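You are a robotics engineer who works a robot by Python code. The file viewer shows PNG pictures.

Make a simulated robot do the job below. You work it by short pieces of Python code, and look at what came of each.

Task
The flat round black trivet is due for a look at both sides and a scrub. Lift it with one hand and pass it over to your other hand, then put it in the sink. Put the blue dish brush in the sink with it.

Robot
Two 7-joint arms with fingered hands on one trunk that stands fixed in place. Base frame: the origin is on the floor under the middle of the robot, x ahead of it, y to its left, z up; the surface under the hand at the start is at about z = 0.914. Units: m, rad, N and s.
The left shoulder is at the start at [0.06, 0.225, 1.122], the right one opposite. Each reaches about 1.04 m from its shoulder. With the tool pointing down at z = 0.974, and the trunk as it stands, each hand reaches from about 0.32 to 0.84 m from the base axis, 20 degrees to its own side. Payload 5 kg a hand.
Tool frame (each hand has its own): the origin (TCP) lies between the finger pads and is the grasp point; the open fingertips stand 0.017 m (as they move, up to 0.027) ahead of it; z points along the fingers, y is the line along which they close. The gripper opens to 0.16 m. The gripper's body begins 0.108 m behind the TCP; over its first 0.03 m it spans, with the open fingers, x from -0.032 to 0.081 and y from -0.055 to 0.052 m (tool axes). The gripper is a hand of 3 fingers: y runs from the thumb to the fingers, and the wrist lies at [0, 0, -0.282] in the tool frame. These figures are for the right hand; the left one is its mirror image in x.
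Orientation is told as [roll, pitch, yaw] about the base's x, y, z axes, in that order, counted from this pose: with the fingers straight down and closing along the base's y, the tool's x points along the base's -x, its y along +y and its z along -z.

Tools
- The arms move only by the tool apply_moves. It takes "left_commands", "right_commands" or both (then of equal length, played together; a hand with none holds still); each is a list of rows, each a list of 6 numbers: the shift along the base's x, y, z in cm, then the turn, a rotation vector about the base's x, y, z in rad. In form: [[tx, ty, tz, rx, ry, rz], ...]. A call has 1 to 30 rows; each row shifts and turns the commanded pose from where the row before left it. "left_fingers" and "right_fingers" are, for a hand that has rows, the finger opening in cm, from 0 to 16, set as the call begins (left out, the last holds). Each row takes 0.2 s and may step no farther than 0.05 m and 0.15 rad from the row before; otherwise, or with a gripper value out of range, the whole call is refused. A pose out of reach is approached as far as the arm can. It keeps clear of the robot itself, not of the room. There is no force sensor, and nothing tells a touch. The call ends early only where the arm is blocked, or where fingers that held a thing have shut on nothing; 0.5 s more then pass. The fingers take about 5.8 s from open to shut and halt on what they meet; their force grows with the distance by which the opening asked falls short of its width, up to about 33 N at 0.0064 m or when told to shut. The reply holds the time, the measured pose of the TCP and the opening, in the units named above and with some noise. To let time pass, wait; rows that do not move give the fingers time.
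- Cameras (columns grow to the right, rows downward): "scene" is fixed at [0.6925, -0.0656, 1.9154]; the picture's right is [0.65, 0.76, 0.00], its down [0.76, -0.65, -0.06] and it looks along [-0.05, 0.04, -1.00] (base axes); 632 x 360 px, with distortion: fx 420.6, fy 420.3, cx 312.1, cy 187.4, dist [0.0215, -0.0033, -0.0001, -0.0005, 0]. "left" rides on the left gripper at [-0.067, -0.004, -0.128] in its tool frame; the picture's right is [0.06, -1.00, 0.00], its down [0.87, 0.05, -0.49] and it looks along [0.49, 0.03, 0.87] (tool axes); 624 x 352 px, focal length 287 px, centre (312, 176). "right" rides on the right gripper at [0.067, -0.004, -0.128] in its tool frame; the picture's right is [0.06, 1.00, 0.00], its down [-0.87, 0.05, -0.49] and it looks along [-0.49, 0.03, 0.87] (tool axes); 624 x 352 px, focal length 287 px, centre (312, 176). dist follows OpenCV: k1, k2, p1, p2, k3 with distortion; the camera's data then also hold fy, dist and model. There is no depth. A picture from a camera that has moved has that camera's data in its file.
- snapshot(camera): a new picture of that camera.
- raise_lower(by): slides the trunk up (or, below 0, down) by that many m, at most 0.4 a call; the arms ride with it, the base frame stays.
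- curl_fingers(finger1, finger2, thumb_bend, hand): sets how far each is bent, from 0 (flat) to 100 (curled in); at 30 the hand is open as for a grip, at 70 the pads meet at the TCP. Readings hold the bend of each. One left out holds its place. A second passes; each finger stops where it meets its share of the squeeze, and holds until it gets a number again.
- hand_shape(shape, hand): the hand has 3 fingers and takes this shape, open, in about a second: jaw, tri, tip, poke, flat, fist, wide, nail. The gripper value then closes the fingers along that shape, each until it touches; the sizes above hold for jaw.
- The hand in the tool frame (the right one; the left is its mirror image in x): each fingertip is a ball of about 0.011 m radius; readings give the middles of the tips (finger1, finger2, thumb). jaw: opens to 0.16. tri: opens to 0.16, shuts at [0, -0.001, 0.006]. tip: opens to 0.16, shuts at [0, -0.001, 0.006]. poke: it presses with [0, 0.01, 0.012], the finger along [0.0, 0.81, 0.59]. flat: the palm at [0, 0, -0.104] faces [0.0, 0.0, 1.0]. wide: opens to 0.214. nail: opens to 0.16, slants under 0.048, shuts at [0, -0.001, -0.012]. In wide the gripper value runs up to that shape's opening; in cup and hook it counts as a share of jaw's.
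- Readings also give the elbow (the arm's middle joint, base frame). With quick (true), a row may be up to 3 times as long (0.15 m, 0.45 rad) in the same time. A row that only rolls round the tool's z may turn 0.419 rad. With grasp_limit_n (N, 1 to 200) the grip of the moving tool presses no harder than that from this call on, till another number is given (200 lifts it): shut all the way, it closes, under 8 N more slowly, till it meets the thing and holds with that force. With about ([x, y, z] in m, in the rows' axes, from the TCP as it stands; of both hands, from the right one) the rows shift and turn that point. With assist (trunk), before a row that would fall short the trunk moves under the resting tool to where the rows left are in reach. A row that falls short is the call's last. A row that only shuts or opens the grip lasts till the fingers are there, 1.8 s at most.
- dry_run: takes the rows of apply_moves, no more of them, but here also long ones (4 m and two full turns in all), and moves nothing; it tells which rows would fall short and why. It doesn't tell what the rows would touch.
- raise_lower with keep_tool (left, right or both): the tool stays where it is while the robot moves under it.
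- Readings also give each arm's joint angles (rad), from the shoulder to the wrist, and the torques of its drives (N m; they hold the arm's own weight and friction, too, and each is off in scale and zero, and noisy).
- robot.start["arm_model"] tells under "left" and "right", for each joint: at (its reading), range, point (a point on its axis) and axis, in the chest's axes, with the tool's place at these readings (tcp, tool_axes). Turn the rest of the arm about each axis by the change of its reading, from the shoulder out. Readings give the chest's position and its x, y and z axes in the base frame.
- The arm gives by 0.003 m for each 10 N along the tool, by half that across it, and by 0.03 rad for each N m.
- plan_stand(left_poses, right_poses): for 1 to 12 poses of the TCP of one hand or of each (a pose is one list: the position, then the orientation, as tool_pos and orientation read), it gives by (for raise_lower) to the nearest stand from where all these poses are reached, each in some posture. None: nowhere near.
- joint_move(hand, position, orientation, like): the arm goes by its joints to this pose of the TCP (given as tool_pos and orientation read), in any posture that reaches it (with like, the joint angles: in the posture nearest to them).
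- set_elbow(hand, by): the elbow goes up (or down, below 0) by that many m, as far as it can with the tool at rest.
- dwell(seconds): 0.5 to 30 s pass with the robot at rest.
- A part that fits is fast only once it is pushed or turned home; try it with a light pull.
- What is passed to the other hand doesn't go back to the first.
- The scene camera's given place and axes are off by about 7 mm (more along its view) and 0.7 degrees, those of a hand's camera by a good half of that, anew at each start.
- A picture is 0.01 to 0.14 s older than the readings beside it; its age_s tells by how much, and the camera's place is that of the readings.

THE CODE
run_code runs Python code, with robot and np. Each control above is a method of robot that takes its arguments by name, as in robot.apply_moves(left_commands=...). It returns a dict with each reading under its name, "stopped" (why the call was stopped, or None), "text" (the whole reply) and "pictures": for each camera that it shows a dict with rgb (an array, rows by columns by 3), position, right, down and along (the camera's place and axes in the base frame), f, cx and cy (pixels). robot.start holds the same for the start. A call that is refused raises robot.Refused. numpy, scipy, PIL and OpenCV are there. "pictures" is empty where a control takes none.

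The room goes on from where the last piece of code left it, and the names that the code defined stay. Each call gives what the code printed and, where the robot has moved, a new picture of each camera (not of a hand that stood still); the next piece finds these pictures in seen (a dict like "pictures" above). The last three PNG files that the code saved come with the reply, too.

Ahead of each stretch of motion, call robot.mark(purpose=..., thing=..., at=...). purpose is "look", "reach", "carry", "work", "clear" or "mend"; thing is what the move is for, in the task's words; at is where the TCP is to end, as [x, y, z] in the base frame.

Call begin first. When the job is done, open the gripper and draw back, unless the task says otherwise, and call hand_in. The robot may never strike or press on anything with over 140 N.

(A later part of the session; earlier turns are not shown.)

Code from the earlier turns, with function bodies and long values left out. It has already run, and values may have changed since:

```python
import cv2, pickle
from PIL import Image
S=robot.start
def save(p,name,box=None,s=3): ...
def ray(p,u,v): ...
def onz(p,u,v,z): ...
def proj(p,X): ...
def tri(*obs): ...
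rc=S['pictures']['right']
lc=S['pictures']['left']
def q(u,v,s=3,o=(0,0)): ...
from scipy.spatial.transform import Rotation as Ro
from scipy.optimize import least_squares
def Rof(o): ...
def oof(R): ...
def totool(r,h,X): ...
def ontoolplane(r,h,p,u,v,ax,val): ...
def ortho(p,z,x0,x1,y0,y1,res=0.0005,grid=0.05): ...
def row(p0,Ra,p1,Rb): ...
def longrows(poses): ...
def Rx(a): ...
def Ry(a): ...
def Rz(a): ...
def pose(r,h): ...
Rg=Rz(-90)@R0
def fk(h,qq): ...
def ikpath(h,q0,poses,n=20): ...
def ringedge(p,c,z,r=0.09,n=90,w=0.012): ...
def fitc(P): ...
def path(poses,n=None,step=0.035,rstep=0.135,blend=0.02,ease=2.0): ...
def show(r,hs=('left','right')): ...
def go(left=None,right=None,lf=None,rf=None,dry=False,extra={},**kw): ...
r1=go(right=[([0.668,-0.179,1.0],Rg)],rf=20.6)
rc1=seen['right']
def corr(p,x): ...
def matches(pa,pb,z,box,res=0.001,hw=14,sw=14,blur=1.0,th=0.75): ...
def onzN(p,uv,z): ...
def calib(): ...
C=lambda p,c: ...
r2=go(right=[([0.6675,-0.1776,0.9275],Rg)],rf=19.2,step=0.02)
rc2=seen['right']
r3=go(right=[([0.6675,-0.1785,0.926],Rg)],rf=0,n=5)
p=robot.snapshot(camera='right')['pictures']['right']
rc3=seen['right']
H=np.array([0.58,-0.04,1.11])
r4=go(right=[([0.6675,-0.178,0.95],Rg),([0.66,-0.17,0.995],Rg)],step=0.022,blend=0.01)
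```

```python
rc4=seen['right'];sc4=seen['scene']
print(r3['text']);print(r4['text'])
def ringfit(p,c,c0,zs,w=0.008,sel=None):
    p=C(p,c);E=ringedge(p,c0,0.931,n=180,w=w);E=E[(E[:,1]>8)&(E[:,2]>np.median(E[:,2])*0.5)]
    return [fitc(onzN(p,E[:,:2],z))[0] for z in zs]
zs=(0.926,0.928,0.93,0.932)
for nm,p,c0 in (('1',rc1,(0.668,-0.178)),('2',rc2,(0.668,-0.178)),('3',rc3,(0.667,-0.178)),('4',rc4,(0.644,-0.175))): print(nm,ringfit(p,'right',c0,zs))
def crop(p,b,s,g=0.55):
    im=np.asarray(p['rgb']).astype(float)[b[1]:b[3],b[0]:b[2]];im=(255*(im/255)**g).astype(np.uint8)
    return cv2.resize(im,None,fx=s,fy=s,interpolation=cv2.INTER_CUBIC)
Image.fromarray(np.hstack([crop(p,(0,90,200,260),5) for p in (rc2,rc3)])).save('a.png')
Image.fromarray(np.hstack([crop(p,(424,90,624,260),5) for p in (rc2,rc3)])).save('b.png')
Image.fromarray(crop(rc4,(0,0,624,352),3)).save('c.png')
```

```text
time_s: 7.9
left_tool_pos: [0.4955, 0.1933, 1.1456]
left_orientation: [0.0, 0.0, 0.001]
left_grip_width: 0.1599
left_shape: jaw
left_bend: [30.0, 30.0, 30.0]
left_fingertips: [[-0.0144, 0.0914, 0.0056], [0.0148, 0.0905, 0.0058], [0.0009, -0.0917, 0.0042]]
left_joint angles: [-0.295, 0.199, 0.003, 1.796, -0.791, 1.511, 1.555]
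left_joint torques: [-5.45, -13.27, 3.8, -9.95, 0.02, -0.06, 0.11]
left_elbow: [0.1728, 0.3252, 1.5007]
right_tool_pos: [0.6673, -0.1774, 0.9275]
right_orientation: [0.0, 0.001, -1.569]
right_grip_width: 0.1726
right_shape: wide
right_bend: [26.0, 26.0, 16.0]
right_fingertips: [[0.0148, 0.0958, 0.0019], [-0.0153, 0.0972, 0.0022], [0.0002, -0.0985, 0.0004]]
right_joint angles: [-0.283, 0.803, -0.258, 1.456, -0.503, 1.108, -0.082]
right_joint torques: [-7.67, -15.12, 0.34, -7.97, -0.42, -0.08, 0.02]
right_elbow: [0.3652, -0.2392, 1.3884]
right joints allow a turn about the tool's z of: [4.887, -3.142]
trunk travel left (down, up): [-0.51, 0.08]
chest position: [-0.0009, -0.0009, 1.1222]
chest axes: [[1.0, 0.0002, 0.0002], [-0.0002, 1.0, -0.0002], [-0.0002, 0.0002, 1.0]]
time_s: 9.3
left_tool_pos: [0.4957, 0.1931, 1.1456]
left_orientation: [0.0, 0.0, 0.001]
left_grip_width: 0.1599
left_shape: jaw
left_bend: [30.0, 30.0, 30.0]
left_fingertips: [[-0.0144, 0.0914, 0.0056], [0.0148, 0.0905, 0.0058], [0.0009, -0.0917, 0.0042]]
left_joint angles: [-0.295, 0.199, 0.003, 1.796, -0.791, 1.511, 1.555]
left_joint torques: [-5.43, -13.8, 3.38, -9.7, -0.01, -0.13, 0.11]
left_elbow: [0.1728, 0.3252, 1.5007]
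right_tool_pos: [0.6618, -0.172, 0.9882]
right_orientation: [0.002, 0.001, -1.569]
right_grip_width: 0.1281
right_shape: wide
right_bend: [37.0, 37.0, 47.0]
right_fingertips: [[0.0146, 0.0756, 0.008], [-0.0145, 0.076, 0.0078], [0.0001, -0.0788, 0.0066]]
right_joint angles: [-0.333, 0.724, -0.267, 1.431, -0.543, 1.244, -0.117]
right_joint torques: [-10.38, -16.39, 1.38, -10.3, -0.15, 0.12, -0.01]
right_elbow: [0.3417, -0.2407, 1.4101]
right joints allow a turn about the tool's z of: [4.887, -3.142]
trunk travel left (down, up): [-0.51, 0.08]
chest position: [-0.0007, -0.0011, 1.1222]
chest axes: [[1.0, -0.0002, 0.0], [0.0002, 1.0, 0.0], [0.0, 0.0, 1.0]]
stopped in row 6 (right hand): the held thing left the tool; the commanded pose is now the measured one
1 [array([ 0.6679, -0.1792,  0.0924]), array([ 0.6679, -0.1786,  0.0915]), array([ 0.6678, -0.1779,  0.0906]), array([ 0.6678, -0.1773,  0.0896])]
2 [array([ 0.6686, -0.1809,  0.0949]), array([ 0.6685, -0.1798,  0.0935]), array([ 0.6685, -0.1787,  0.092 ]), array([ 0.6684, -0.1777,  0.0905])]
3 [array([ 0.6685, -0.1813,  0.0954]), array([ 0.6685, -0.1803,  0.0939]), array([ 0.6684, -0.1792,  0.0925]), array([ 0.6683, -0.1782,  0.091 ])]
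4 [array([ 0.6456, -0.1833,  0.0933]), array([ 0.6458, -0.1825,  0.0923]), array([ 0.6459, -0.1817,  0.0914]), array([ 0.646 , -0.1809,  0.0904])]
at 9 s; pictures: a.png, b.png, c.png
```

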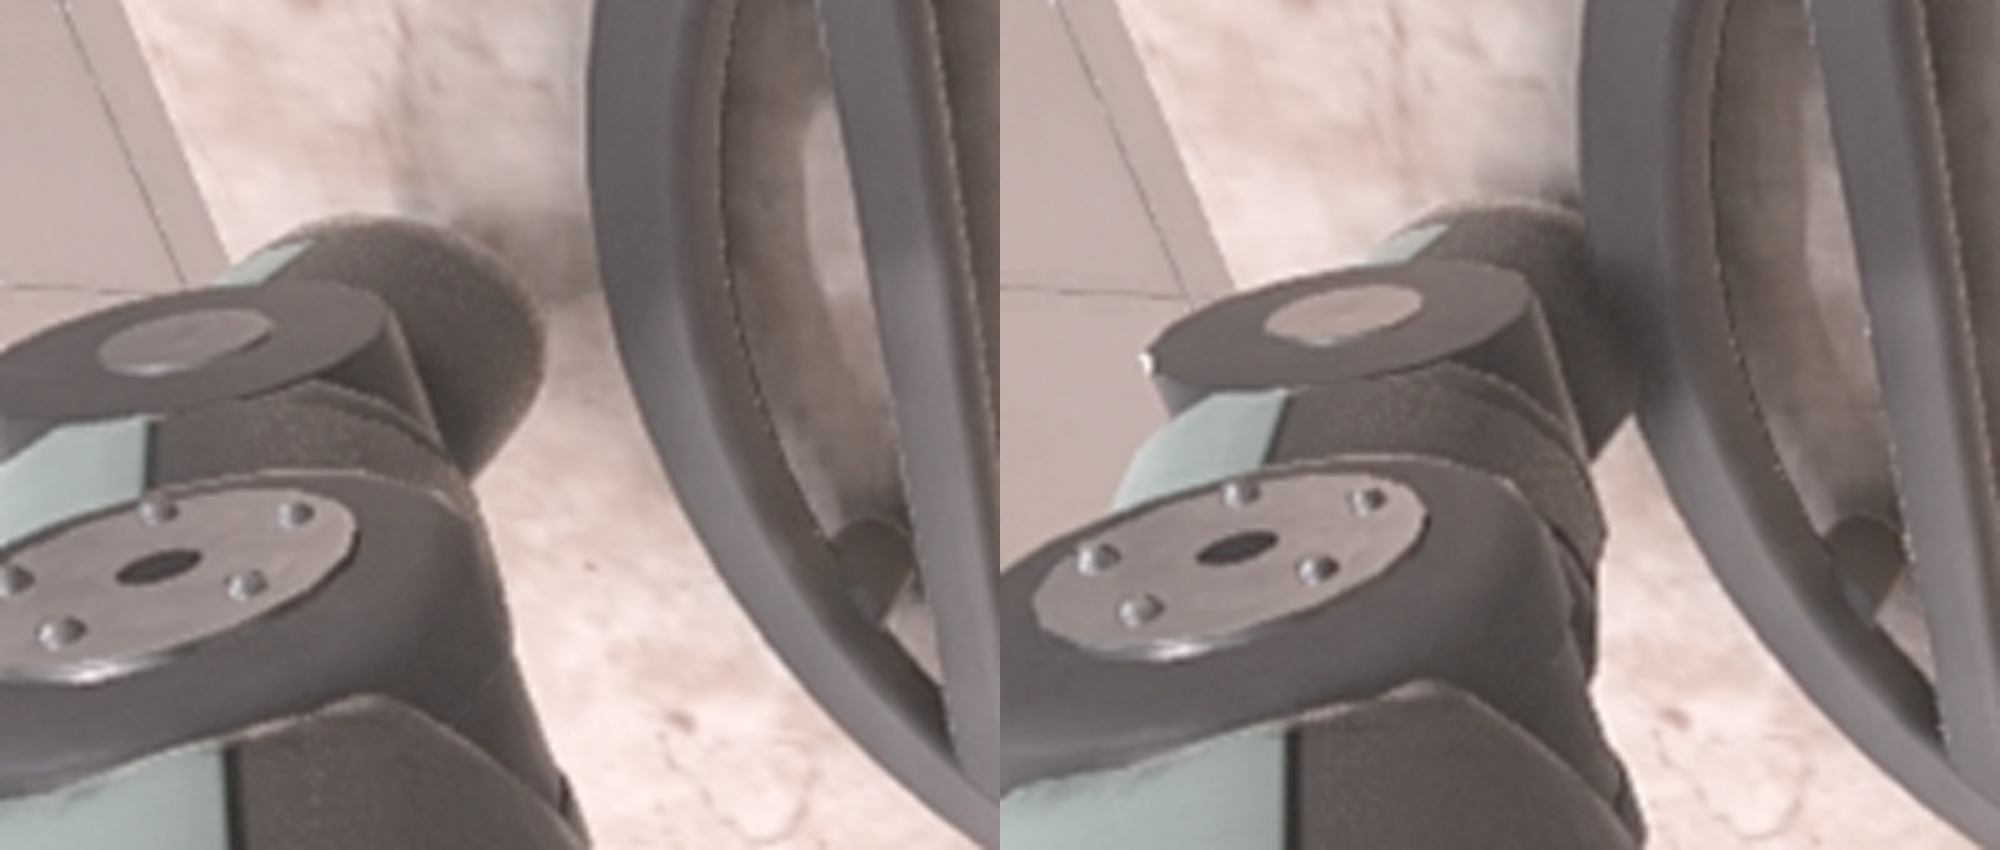

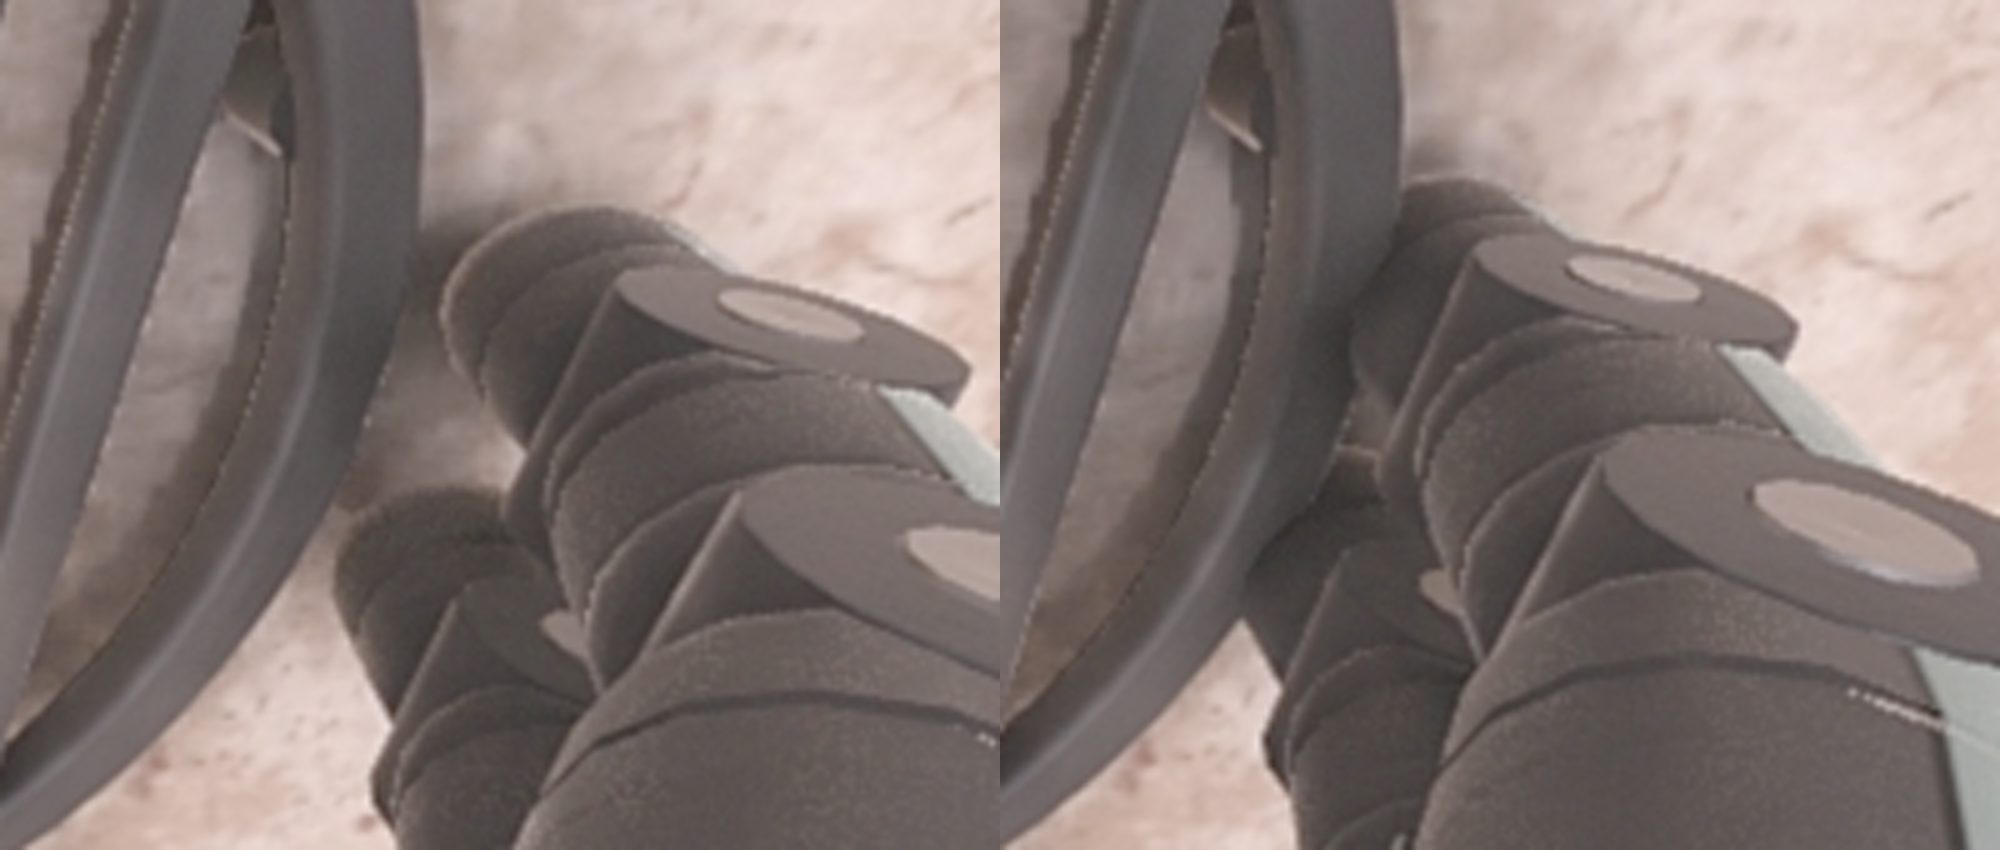

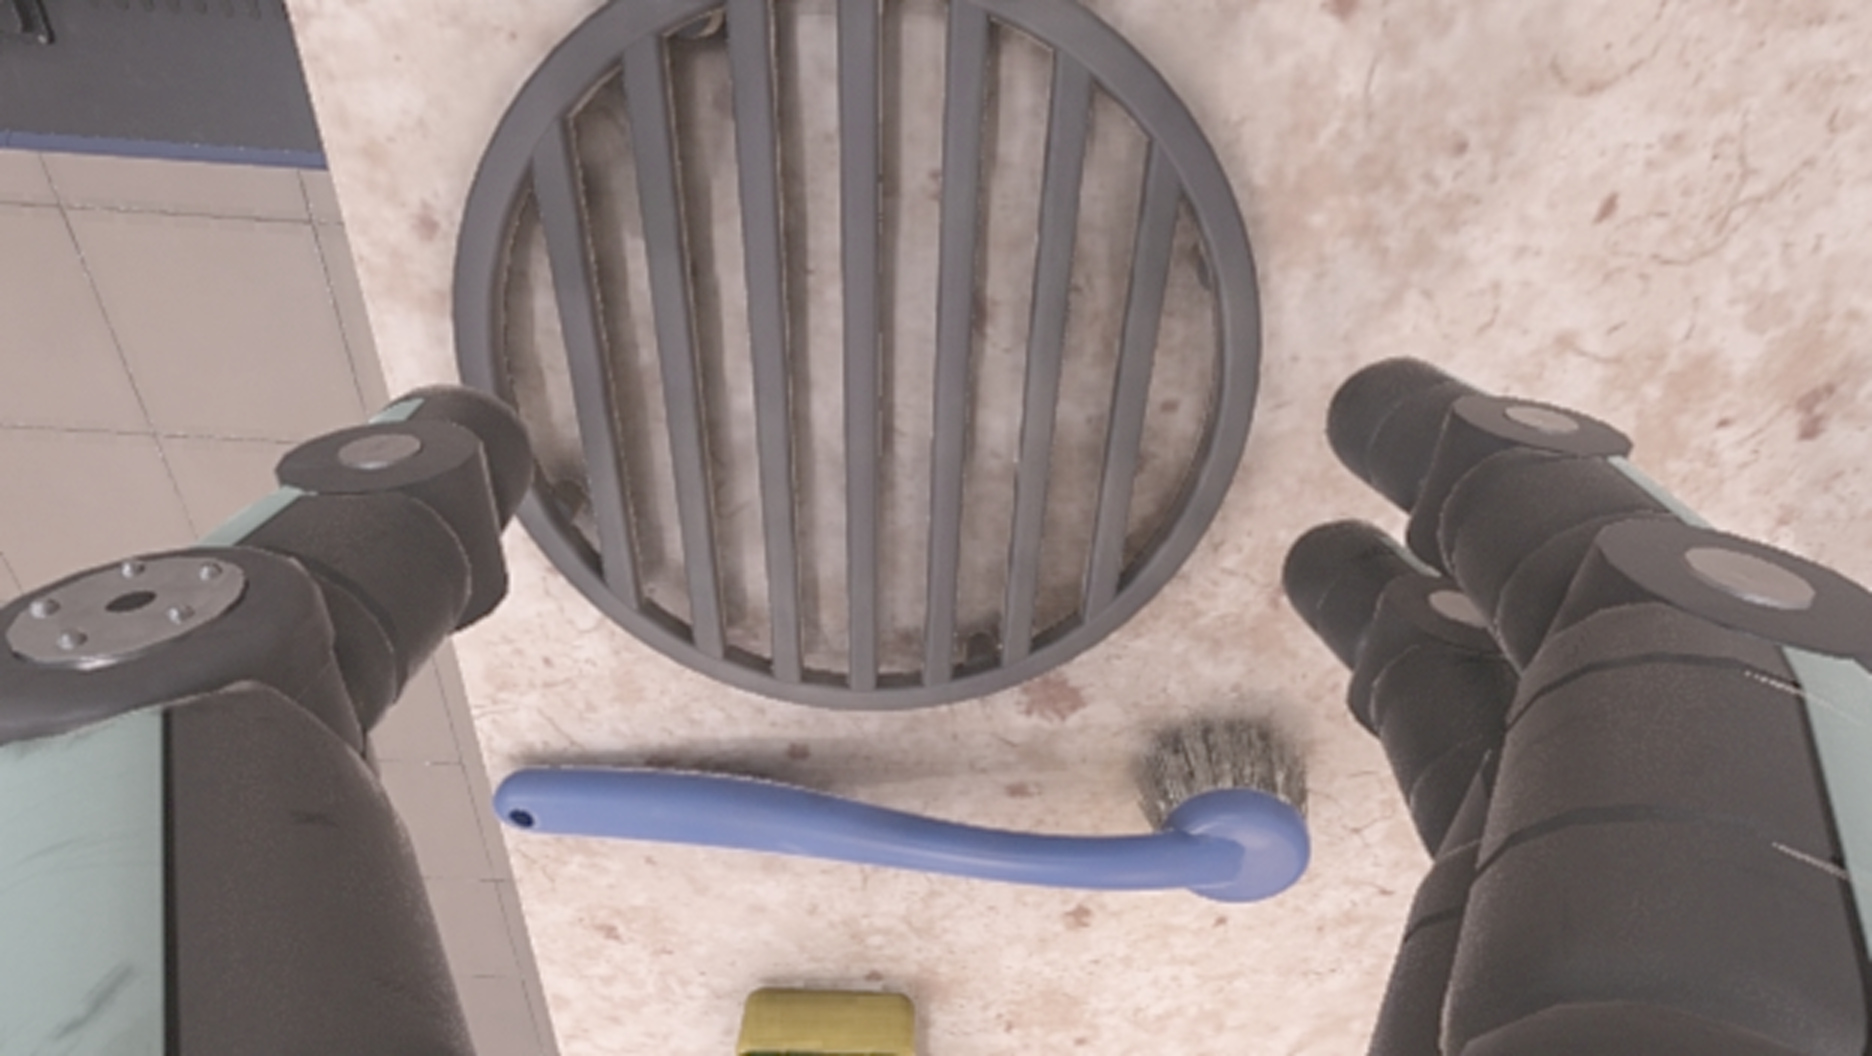

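```python
print(robot.snapshot(camera='scene')['text'])
def wrench(ra,rb,h):
    pc,Rc,pts,axs=fk(h,rb[h+'_joint angles']);J=np.r_[np.cross(axs,pc-pts).T,axs.T]
    d=np.array(rb[h+'_joint torques'])-np.array(ra[h+'_joint torques']);w=1/np.array([.5,.5,.4,.4,.12,.12,.05])
    F=np.linalg.lstsq(J[:3].T*w[:,None],-d*w,rcond=None)[0];return F,(J[:3].T@F+d)
print(wrench(r2,r3,'right'));print(wrench(r1,r4,'right'))
# camera pose of each close view against the first view's counter pattern
def regto(p,ref,c='right',z=0.914,box=(0.5,0.95,-0.45,-0.05)):
    p=C(p,c);m=matches(p,ref,z,box,res=0.0007,hw=14,sw=10,th=0.7)
    T=onzN(ref,m[:,2:],z);sig=np.r_[[.0015]*3,[.004]*3]
    f=least_squares(lambda x:np.r_[x/sig,((onzN(corr(p,x),m[:,:2],z)-T)[:,:2]/0.0007).ravel()],np.zeros(6),x_scale=sig,loss='soft_l1')
    print(len(m),f.x,np.median(abs(f.fun[6:]))*0.0007);return corr(p,f.x)
P1=C(rc1,'right');P2=regto(rc2,P1);P3=regto(rc3,P2);P4=regto(rc4,P1)
def ringfit2(p,c0,zs,w=0.006,z0=0.933):
    E=ringedge(p,c0,z0,n=180,w=w);E=E[(E[:,1]>8)&(E[:,2]>np.median(E[:,2])*0.5)]
    return [fitc(onzN(p,E[:,:2],z))[0] for z in zs]
for p,c0 in ((C(rc,'right'),(.667,-.178)),(P1,(.668,-.178)),(P2,(.668,-.178)),(P3,(.668,-.178)),(P4,(.646,-.181))): print(ringfit2(p,c0,(0.93,0.932,0.934,0.936)))
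obs={'0.160':(S,rc,[q(205,590),q(292,447),q(1715,568),q(1585,423)]),
'0.192':(r2,rc2,[q(160,567,5,(0,90)),q(186,343,5,(0,90)),q(1020,570,5,(424,90)),q(790,314,5,(424,90))]),
'grip':(r3,rc3,[q(238,548,5,(0,90)),q(343,313,5,(0,90)),q(865,530,5,(424,90)),q(635,278,5,(424,90))]),
'0.128':(r4,rc4,[q(130,600),q(380,451),q(1752,577),q(1541,418)])}
for k,(r,p,uv) in obs.items():
    p=C(p,'right');P=[ontoolplane(r,'right',p,*u,0,x)[1:] for u,x in zip(uv,(.0135,.0125,.0275,.0265))]
    print(k,'thumb',P[0],P[1],r['right_fingertips'][2][1:],'finger',P[2],P[3],r['right_fingertips'][0][1:])
print('hole now',onz(P4,*q(520,818),0.9287))
Image.fromarray(crop(rc2,(220,220,420,310),9,0.5)).save('a.png')
Image.fromarray(crop(rc,(295,115,435,245),10,0.5)).save('b.png')
```

```text
taken
(array([-0.2791,  2.1056,  5.8225]), array([ 0.2607, -0.4285,  0.2869,  0.4522, -0.0072, -0.06  ,  0.03  ]))
(array([0.0919, 0.4721, 0.6438]), array([-0.6391,  0.8742, -0.1411, -0.7256, -0.1025,  0.1108, -0.04  ]))
33 [-0.0004 -0.0006  0.0014 -0.001  -0.0006 -0.0025] 5.5434057137482284e-05
39 [-0.0003 -0.0011  0.0019 -0.0012 -0.0014 -0.0003] 4.685428399059388e-05
235 [-0.0004 -0.0017  0.0007  0.0016 -0.0003 -0.0023] 4.262188925419075e-05
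[array([ 0.668 , -0.1774,  0.0908]), array([ 0.6668, -0.1779,  0.0903]), array([ 0.6657, -0.1783,  0.0898]), array([ 0.6645, -0.1788,  0.0893])]
[array([ 0.6678, -0.1779,  0.0906]), array([ 0.6678, -0.1773,  0.0896]), array([ 0.6678, -0.1766,  0.0887]), array([ 0.6678, -0.176 ,  0.0878])]
[array([ 0.6679, -0.1783,  0.091 ]), array([ 0.6678, -0.1773,  0.0895]), array([ 0.6677, -0.1762,  0.088 ]), array([ 0.6676, -0.1752,  0.0866])]
[array([ 0.6679, -0.1783,  0.091 ]), array([ 0.6678, -0.1773,  0.0895]), array([ 0.6677, -0.1762,  0.0881]), array([ 0.6677, -0.1751,  0.0866])]
[array([ 0.6453, -0.1797,  0.0906]), array([ 0.6454, -0.1789,  0.0897]), array([ 0.6455, -0.1781,  0.0887]), array([ 0.6457, -0.1773,  0.0877])]
0.160 thumb [-0.073  -0.0557] [-0.0876 -0.02  ] [-0.0921, 0.0053] finger [ 0.0716 -0.06  ] [ 0.0871 -0.0196] [0.089, 0.0065]
0.192 thumb [-0.0793 -0.0619] [-0.101  -0.0339] [-0.1071, -0.0047] finger [ 0.0779 -0.0682] [ 0.097  -0.0322] [0.1062, -0.0043]
grip thumb [-0.0759 -0.0601] [-0.0937 -0.0276] [-0.0985, 0.0004] finger [ 0.0778 -0.0639] [ 0.0956 -0.0237] [0.0958, 0.0019]
0.128 thumb [-0.0765 -0.0616] [-0.074  -0.0246] [-0.0788, 0.0066] finger [ 0.0726 -0.0642] [ 0.0797 -0.0227] [0.0756, 0.008]
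hole now [ 0.5444 -0.3214  0.9287]
at 11 s; pictures: a.png, b.png
```

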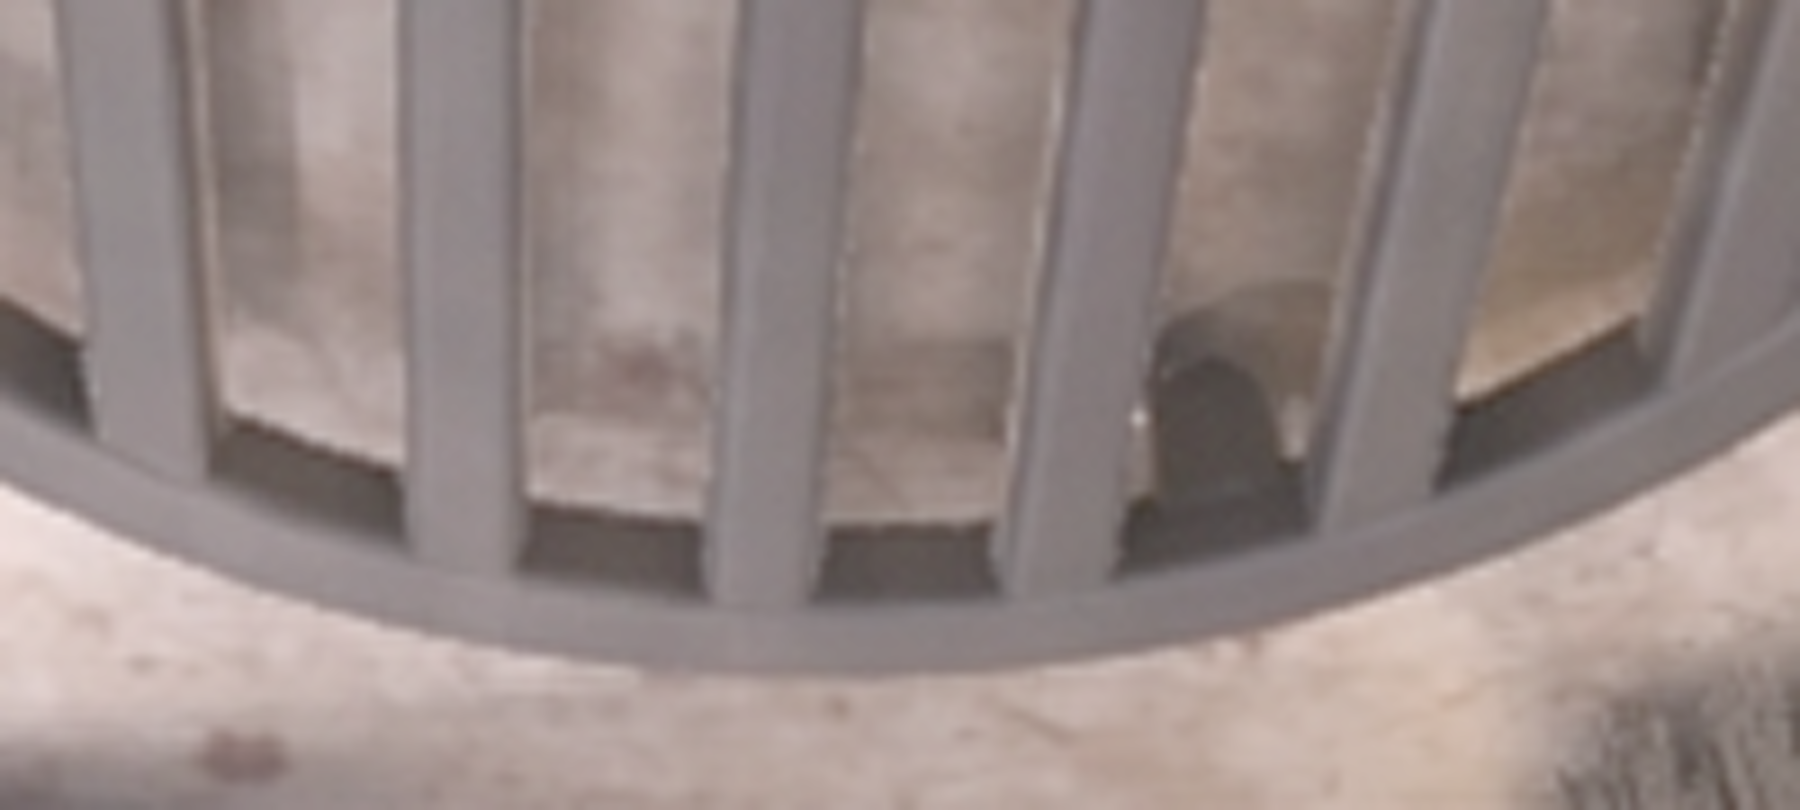

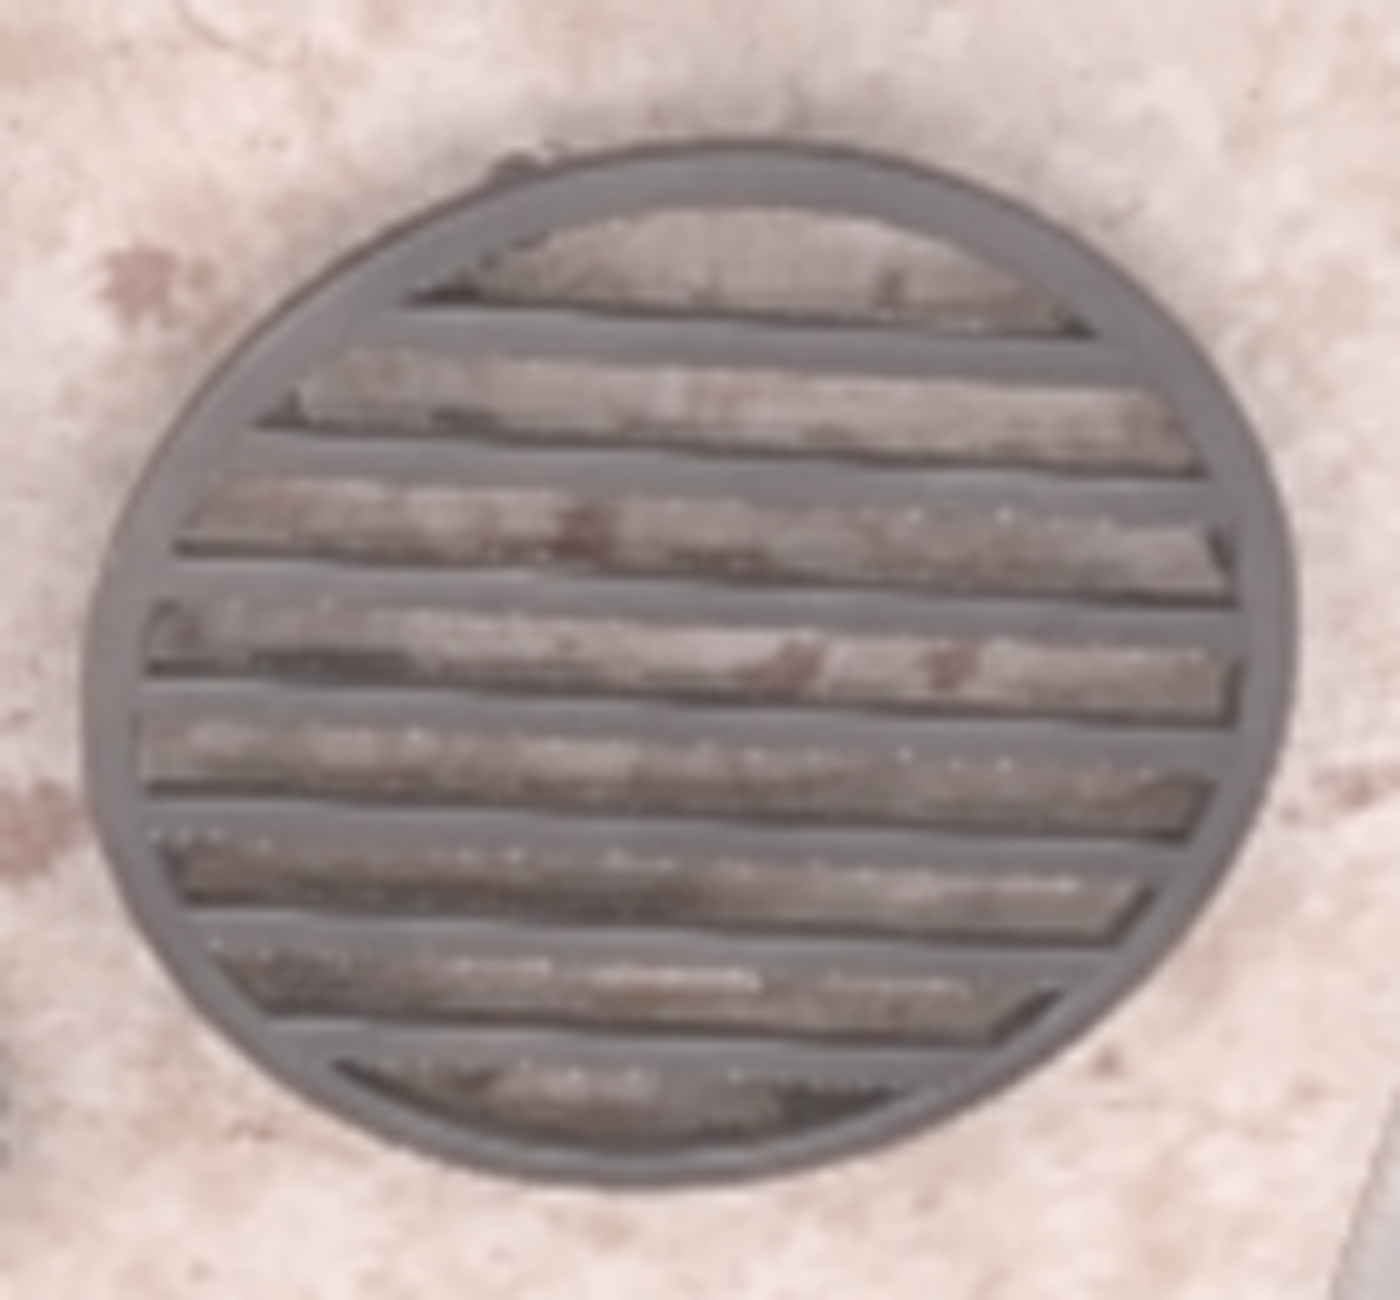

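```python
robot.mark(purpose='mend',thing='trivet',at=[0.6455,-0.1795,0.926])
r5=go(right=[([0.6455,-0.1795,0.968],Rg)],rf=19.2,n=16)
for i in range(2):
    if r5['right_grip_width']<0.188:
        r5=robot.apply_moves(right_commands=[[0]*6],right_fingers=19.2);show(r5,['right'])
if r5['right_grip_width']>=0.188:
    r6=go(right=[([0.6455,-0.1795,0.926],Rg)],step=0.015)
```

```text
t 17.3 stopped None chest [-0.0006, -0.0011, 1.1222]
  right tool_pos [0.6445, -0.1786, 0.9707]
  right orientation [-0.001, -0.001, -1.567]
  right grip_width 0.1921
  right bend [18.0, 18.0, 7.0]
  right fingertips [[0.0148, 0.1049, -0.0041], [-0.015, 0.1066, -0.0044], [0.0005, -0.1082, -0.0066]]
  right joint angles [-0.325, 0.703, -0.269, 1.525, -0.525, 1.154, -0.08]
  right joint torques [-9.86, -16.14, 1.63, -9.79, 0.06, 0.0, 0.13]
  right elbow [0.3343, -0.2423, 1.4153]
t 18.7 stopped None chest [-0.0007, -0.0011, 1.1222]
  right tool_pos [0.6428, -0.1775, 0.9268]
  right orientation [-0.001, -0.001, -1.567]
  right grip_width 0.1921
  right bend [18.0, 18.0, 7.0]
  right fingertips [[0.0148, 0.1049, -0.0041], [-0.015, 0.1066, -0.0044], [0.0005, -0.1082, -0.0066]]
  right joint angles [-0.3, 0.754, -0.264, 1.562, -0.499, 1.045, -0.04]
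  right joint torques [-10.42, -17.09, 1.34, -9.08, 0.09, 0.01, 0.08]
  right elbow [0.3501, -0.2432, 1.3989]
at 19 s; pictures: scene, right
```

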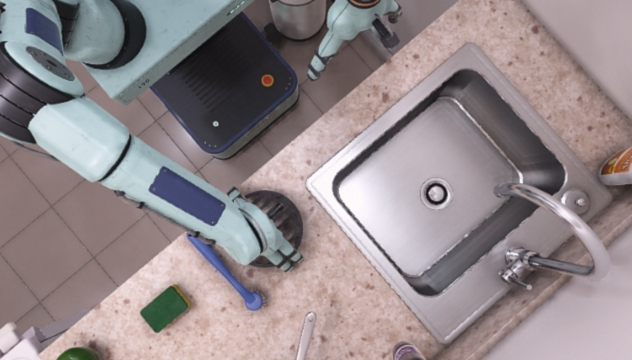

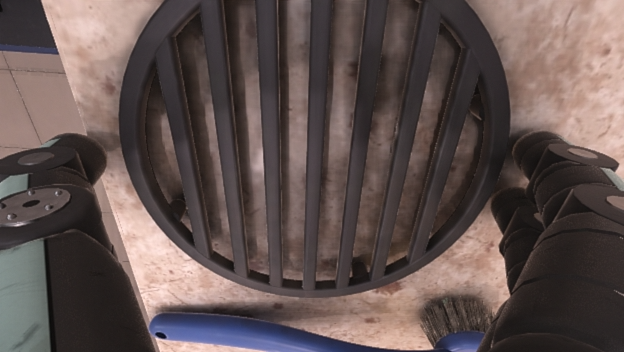

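```python
rc6=seen['right']
def toolcam(r,p,h):
    R=Rof(r[h+'_orientation']);return totool(r,h,p['position']),np.array(p['right'])@R,np.array(p['down'])@R,np.array(p['along'])@R
TC={'right':np.mean([toolcam(r,p,'right') for r,p in ((S,rc),(r1,rc1),(r2,rc2),(r3,rc3),(r6,rc6))],0)}
print(TC['right'])
TC['left']=np.array(toolcam(S,lc,'left'));TC['left'][0]=TC['right'][0]*[-1,1,1];print(TC['left'])
def camat(p,h,pos,R,cal=True):
    d=dict(p);t=TC[h];d['position']=np.array(pos)+R@t[0];d['right'],d['down'],d['along']=R@t[1],R@t[2],R@t[3]
    return C(d,h) if cal else d
def ringtool(p,h,z0=-0.005,c0=(0,0),w=0.007,R=0.0895,draw=None):
    # pose of the ring's near face in the tool frame: x,y,z, tilt about x,y
    P=camat(p,h,[0,0,0],np.eye(3));E=ringedge(P,c0,z0,n=180,w=w)
    E=E[(E[:,1]>8)&(abs(np.cos(E[:,3]))>0.38)];E=E[E[:,2]>np.median(E[:,2])*0.4]
    D=np.array([ray(P,u,v)[1] for u,v in E[:,:2]]);o=P['position']
    def res(x):
        n=Ro.from_rotvec([x[3],x[4],0]).apply([0,0,1]);X=o+D*(((x[:3]-o)@n)/(D@n))[:,None]
        return np.linalg.norm(X-x[:3],axis=1)-R
    f=least_squares(res,[*c0,z0,0,0],loss='cauchy',f_scale=0.0003,x_scale=[.001]*3+[.01]*2)
    if draw:
        im=crop(p,(0,0,624,352),3,0.7)
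        for u,v in E[:,:2]: cv2.circle(im,(int(u*3+1),int(v*3+1)),2,(0,255,0),-1)
        Image.fromarray(im).save(draw)
    return f.x,len(E),np.median(abs(f.fun)).round(5)
for p in (rc2,rc3,rc6): print(ringtool(p,'right'))
for r in (S,r1,r2,r3,r5,r6): print(fk('right',r['right_joint angles'])[0],r['right_tool_pos'])
```

```text
[[ 0.0672 -0.0047 -0.1281]
 [ 0.0625  0.9981  0.0003]
 [-0.8692  0.0545 -0.4914]
 [-0.4904  0.0304  0.871 ]]
[[-0.0672 -0.0047 -0.1281]
 [ 0.0636 -0.9979 -0.0003]
 [ 0.8694  0.0556 -0.4908]
 [ 0.4899  0.031   0.8712]]
(array([ 0.0002,  0.0011, -0.006 , -0.0012, -0.0046]), 86, np.float64(6e-05))
(array([ 0.0001, -0.0002, -0.0051, -0.001 , -0.0039]), 84, np.float64(4e-05))
(array([-0.0011,  0.0019, -0.0068, -0.0015, -0.0034]), 84, np.float64(6e-05))
[ 0.5159 -0.2641  1.1679] [0.5165, -0.2647, 1.1684]
[ 0.6684 -0.1787  0.9986] [0.6696, -0.179, 0.9987]
[ 0.667  -0.1777  0.927 ] [0.6682, -0.176, 0.9274]
[ 0.6677 -0.1776  0.9279] [0.6673, -0.1774, 0.9275]
[ 0.6443 -0.1785  0.9696] [0.6445, -0.1786, 0.9707]
[ 0.6432 -0.1782  0.9263] [0.6428, -0.1775, 0.9268]
at 19 s; pictures: none, as the robot has not moved
```

```python
r7=go(right=[([0.647,-0.1803,0.9263],Rg)],rf=17.1,n=5,extra=dict(grasp_limit_n=16))
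p=robot.snapshot(camera='right')['pictures']['right'];rc7=p;print(ringtool(p,'right'));print(wrench(r6,r7,'right'))
Image.fromarray(np.hstack([crop(p,(0,90,200,260),5) for p in (rc3,rc7)])).save('a.png')
Image.fromarray(np.hstack([crop(p,(424,90,624,260),5) for p in (rc3,rc7)])).save('b.png')
```

```text
t 20.5 stopped None chest [-0.0009, -0.0009, 1.1222]
  right tool_pos [0.6448, -0.1783, 0.9278]
  right orientation [0.001, -0.001, -1.568]
  right grip_width 0.1761
  right bend [25.0, 25.0, 22.0]
  right fingertips [[0.0145, 0.098, 0.0025], [-0.0148, 0.0982, 0.0025], [-0.0002, -0.0987, 0.0006]]
  right joint angles [-0.3, 0.754, -0.264, 1.559, -0.499, 1.045, -0.04]
  right joint torques [-8.37, -16.11, 0.93, -9.79, -0.37, -0.32, 0.02]
  right elbow [0.3501, -0.2432, 1.3989]
(array([-0.0007,  0.0003, -0.0053,  0.002 , -0.0056]), 80, np.float64(5e-05))
(array([-1.6568,  1.5233,  2.2111]), array([ 0.8083,  0.3086,  0.6395, -0.573 , -0.0484,  0.0871, -0.06  ]))
at 21 s; pictures: scene, right, a.png, b.png
```

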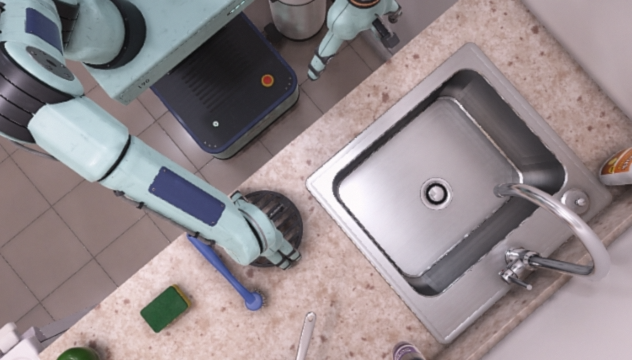

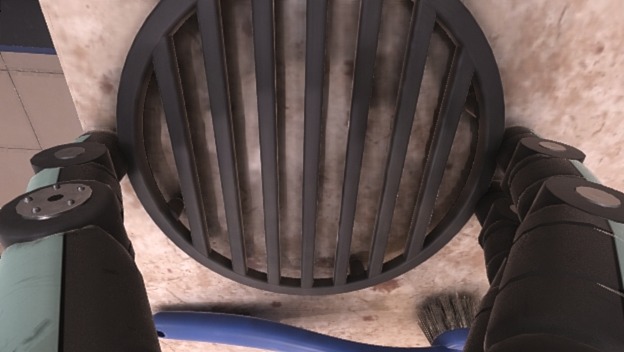

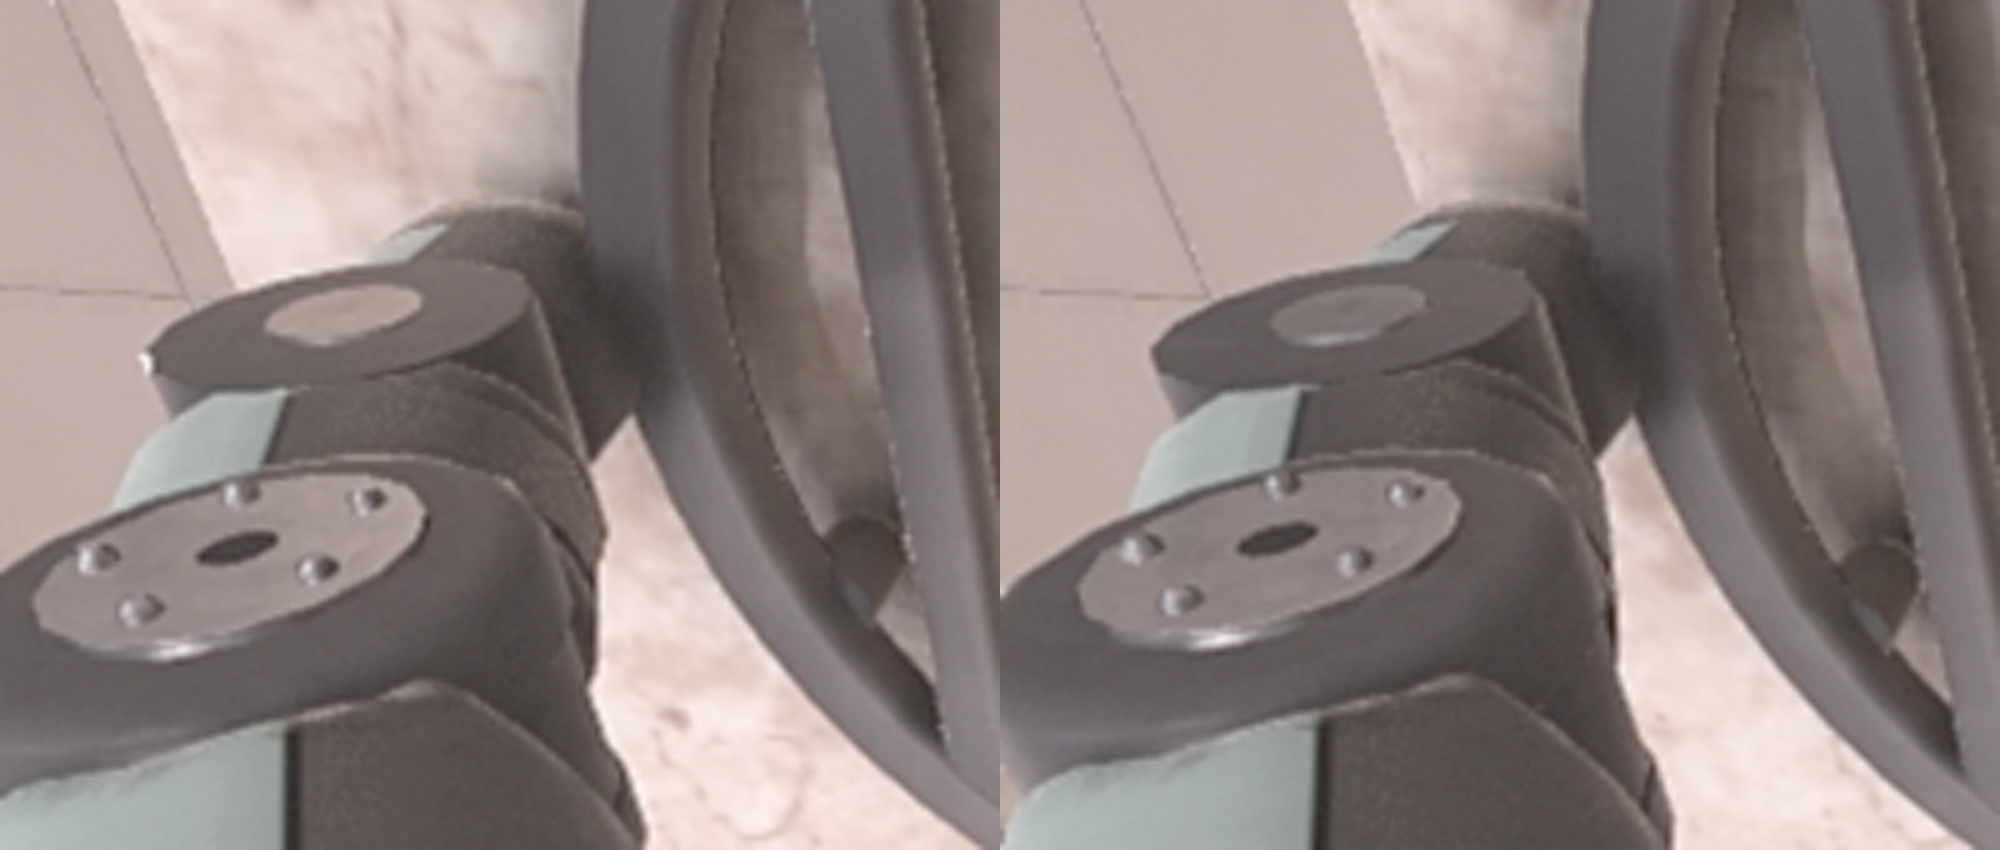

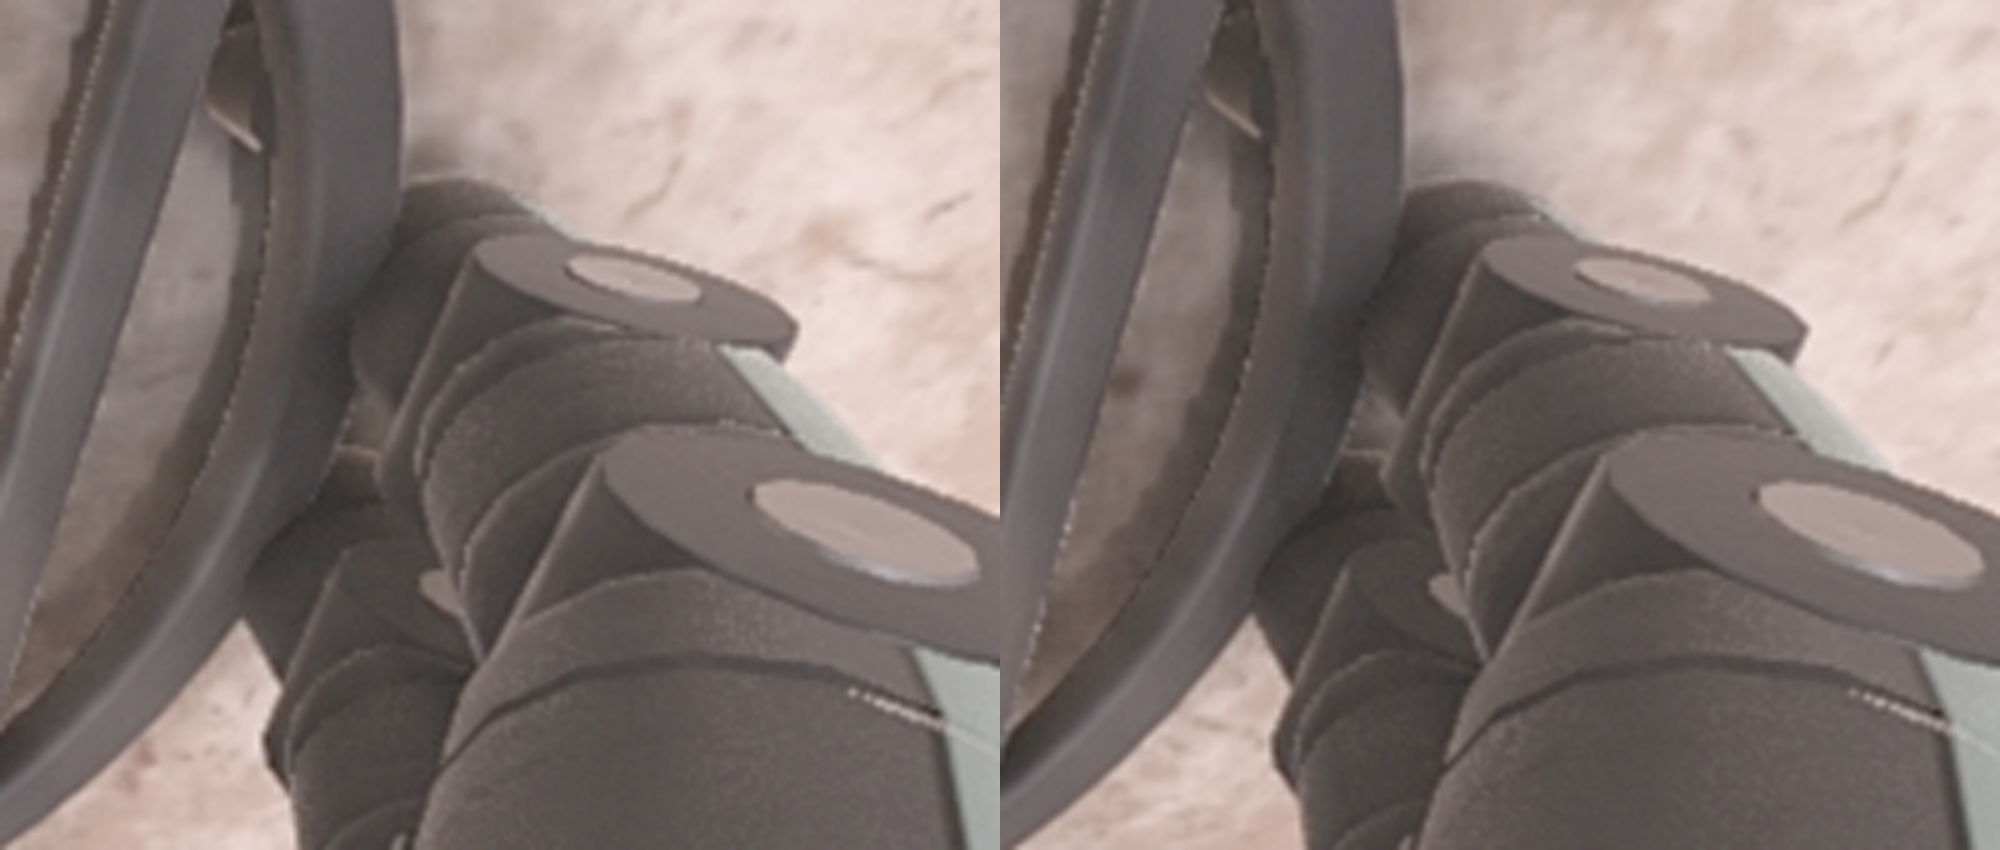

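```python
robot.mark(purpose='carry',thing='trivet',at=list(map(float,H)))
r8=go(right=[([0.646,-0.1795,0.952],Rg)],n=5)
rc8=robot.snapshot(camera='right')['pictures']['right'];print(ringtool(rc8,'right'));print(wrench(r5,r8,'right'))
```

```text
t 21.9 stopped stopped in row 5 (right hand): the held thing left the tool; the commanded pose is now the measured one chest [-0.0005, -0.0011, 1.1222]
  right tool_pos [0.6453, -0.1787, 0.9556]
  right orientation [-0.001, 0.0, -1.566]
  right grip_width 0.1645
  right bend [28.0, 27.0, 31.0]
  right fingertips [[0.0147, 0.0941, 0.0036], [-0.0157, 0.0944, 0.0039], [-0.0008, -0.0959, 0.0032]]
  right joint angles [-0.314, 0.721, -0.265, 1.536, -0.517, 1.117, -0.068]
  right joint torques [-10.08, -16.25, 1.37, -9.65, -0.02, 0.05, 0.09]
  right elbow [0.3436, -0.244, 1.4112]
(array([ 0.0034, -0.0028, -0.0049, -0.0122, -0.0127]), 92, np.float64(0.00331))
(array([ 0.2639,  0.312 , -0.2485]), array([-0.3453,  0.0233, -0.1089,  0.0954, -0.0247, -0.0094, -0.04  ]))
at 22 s; pictures: scene, right
```

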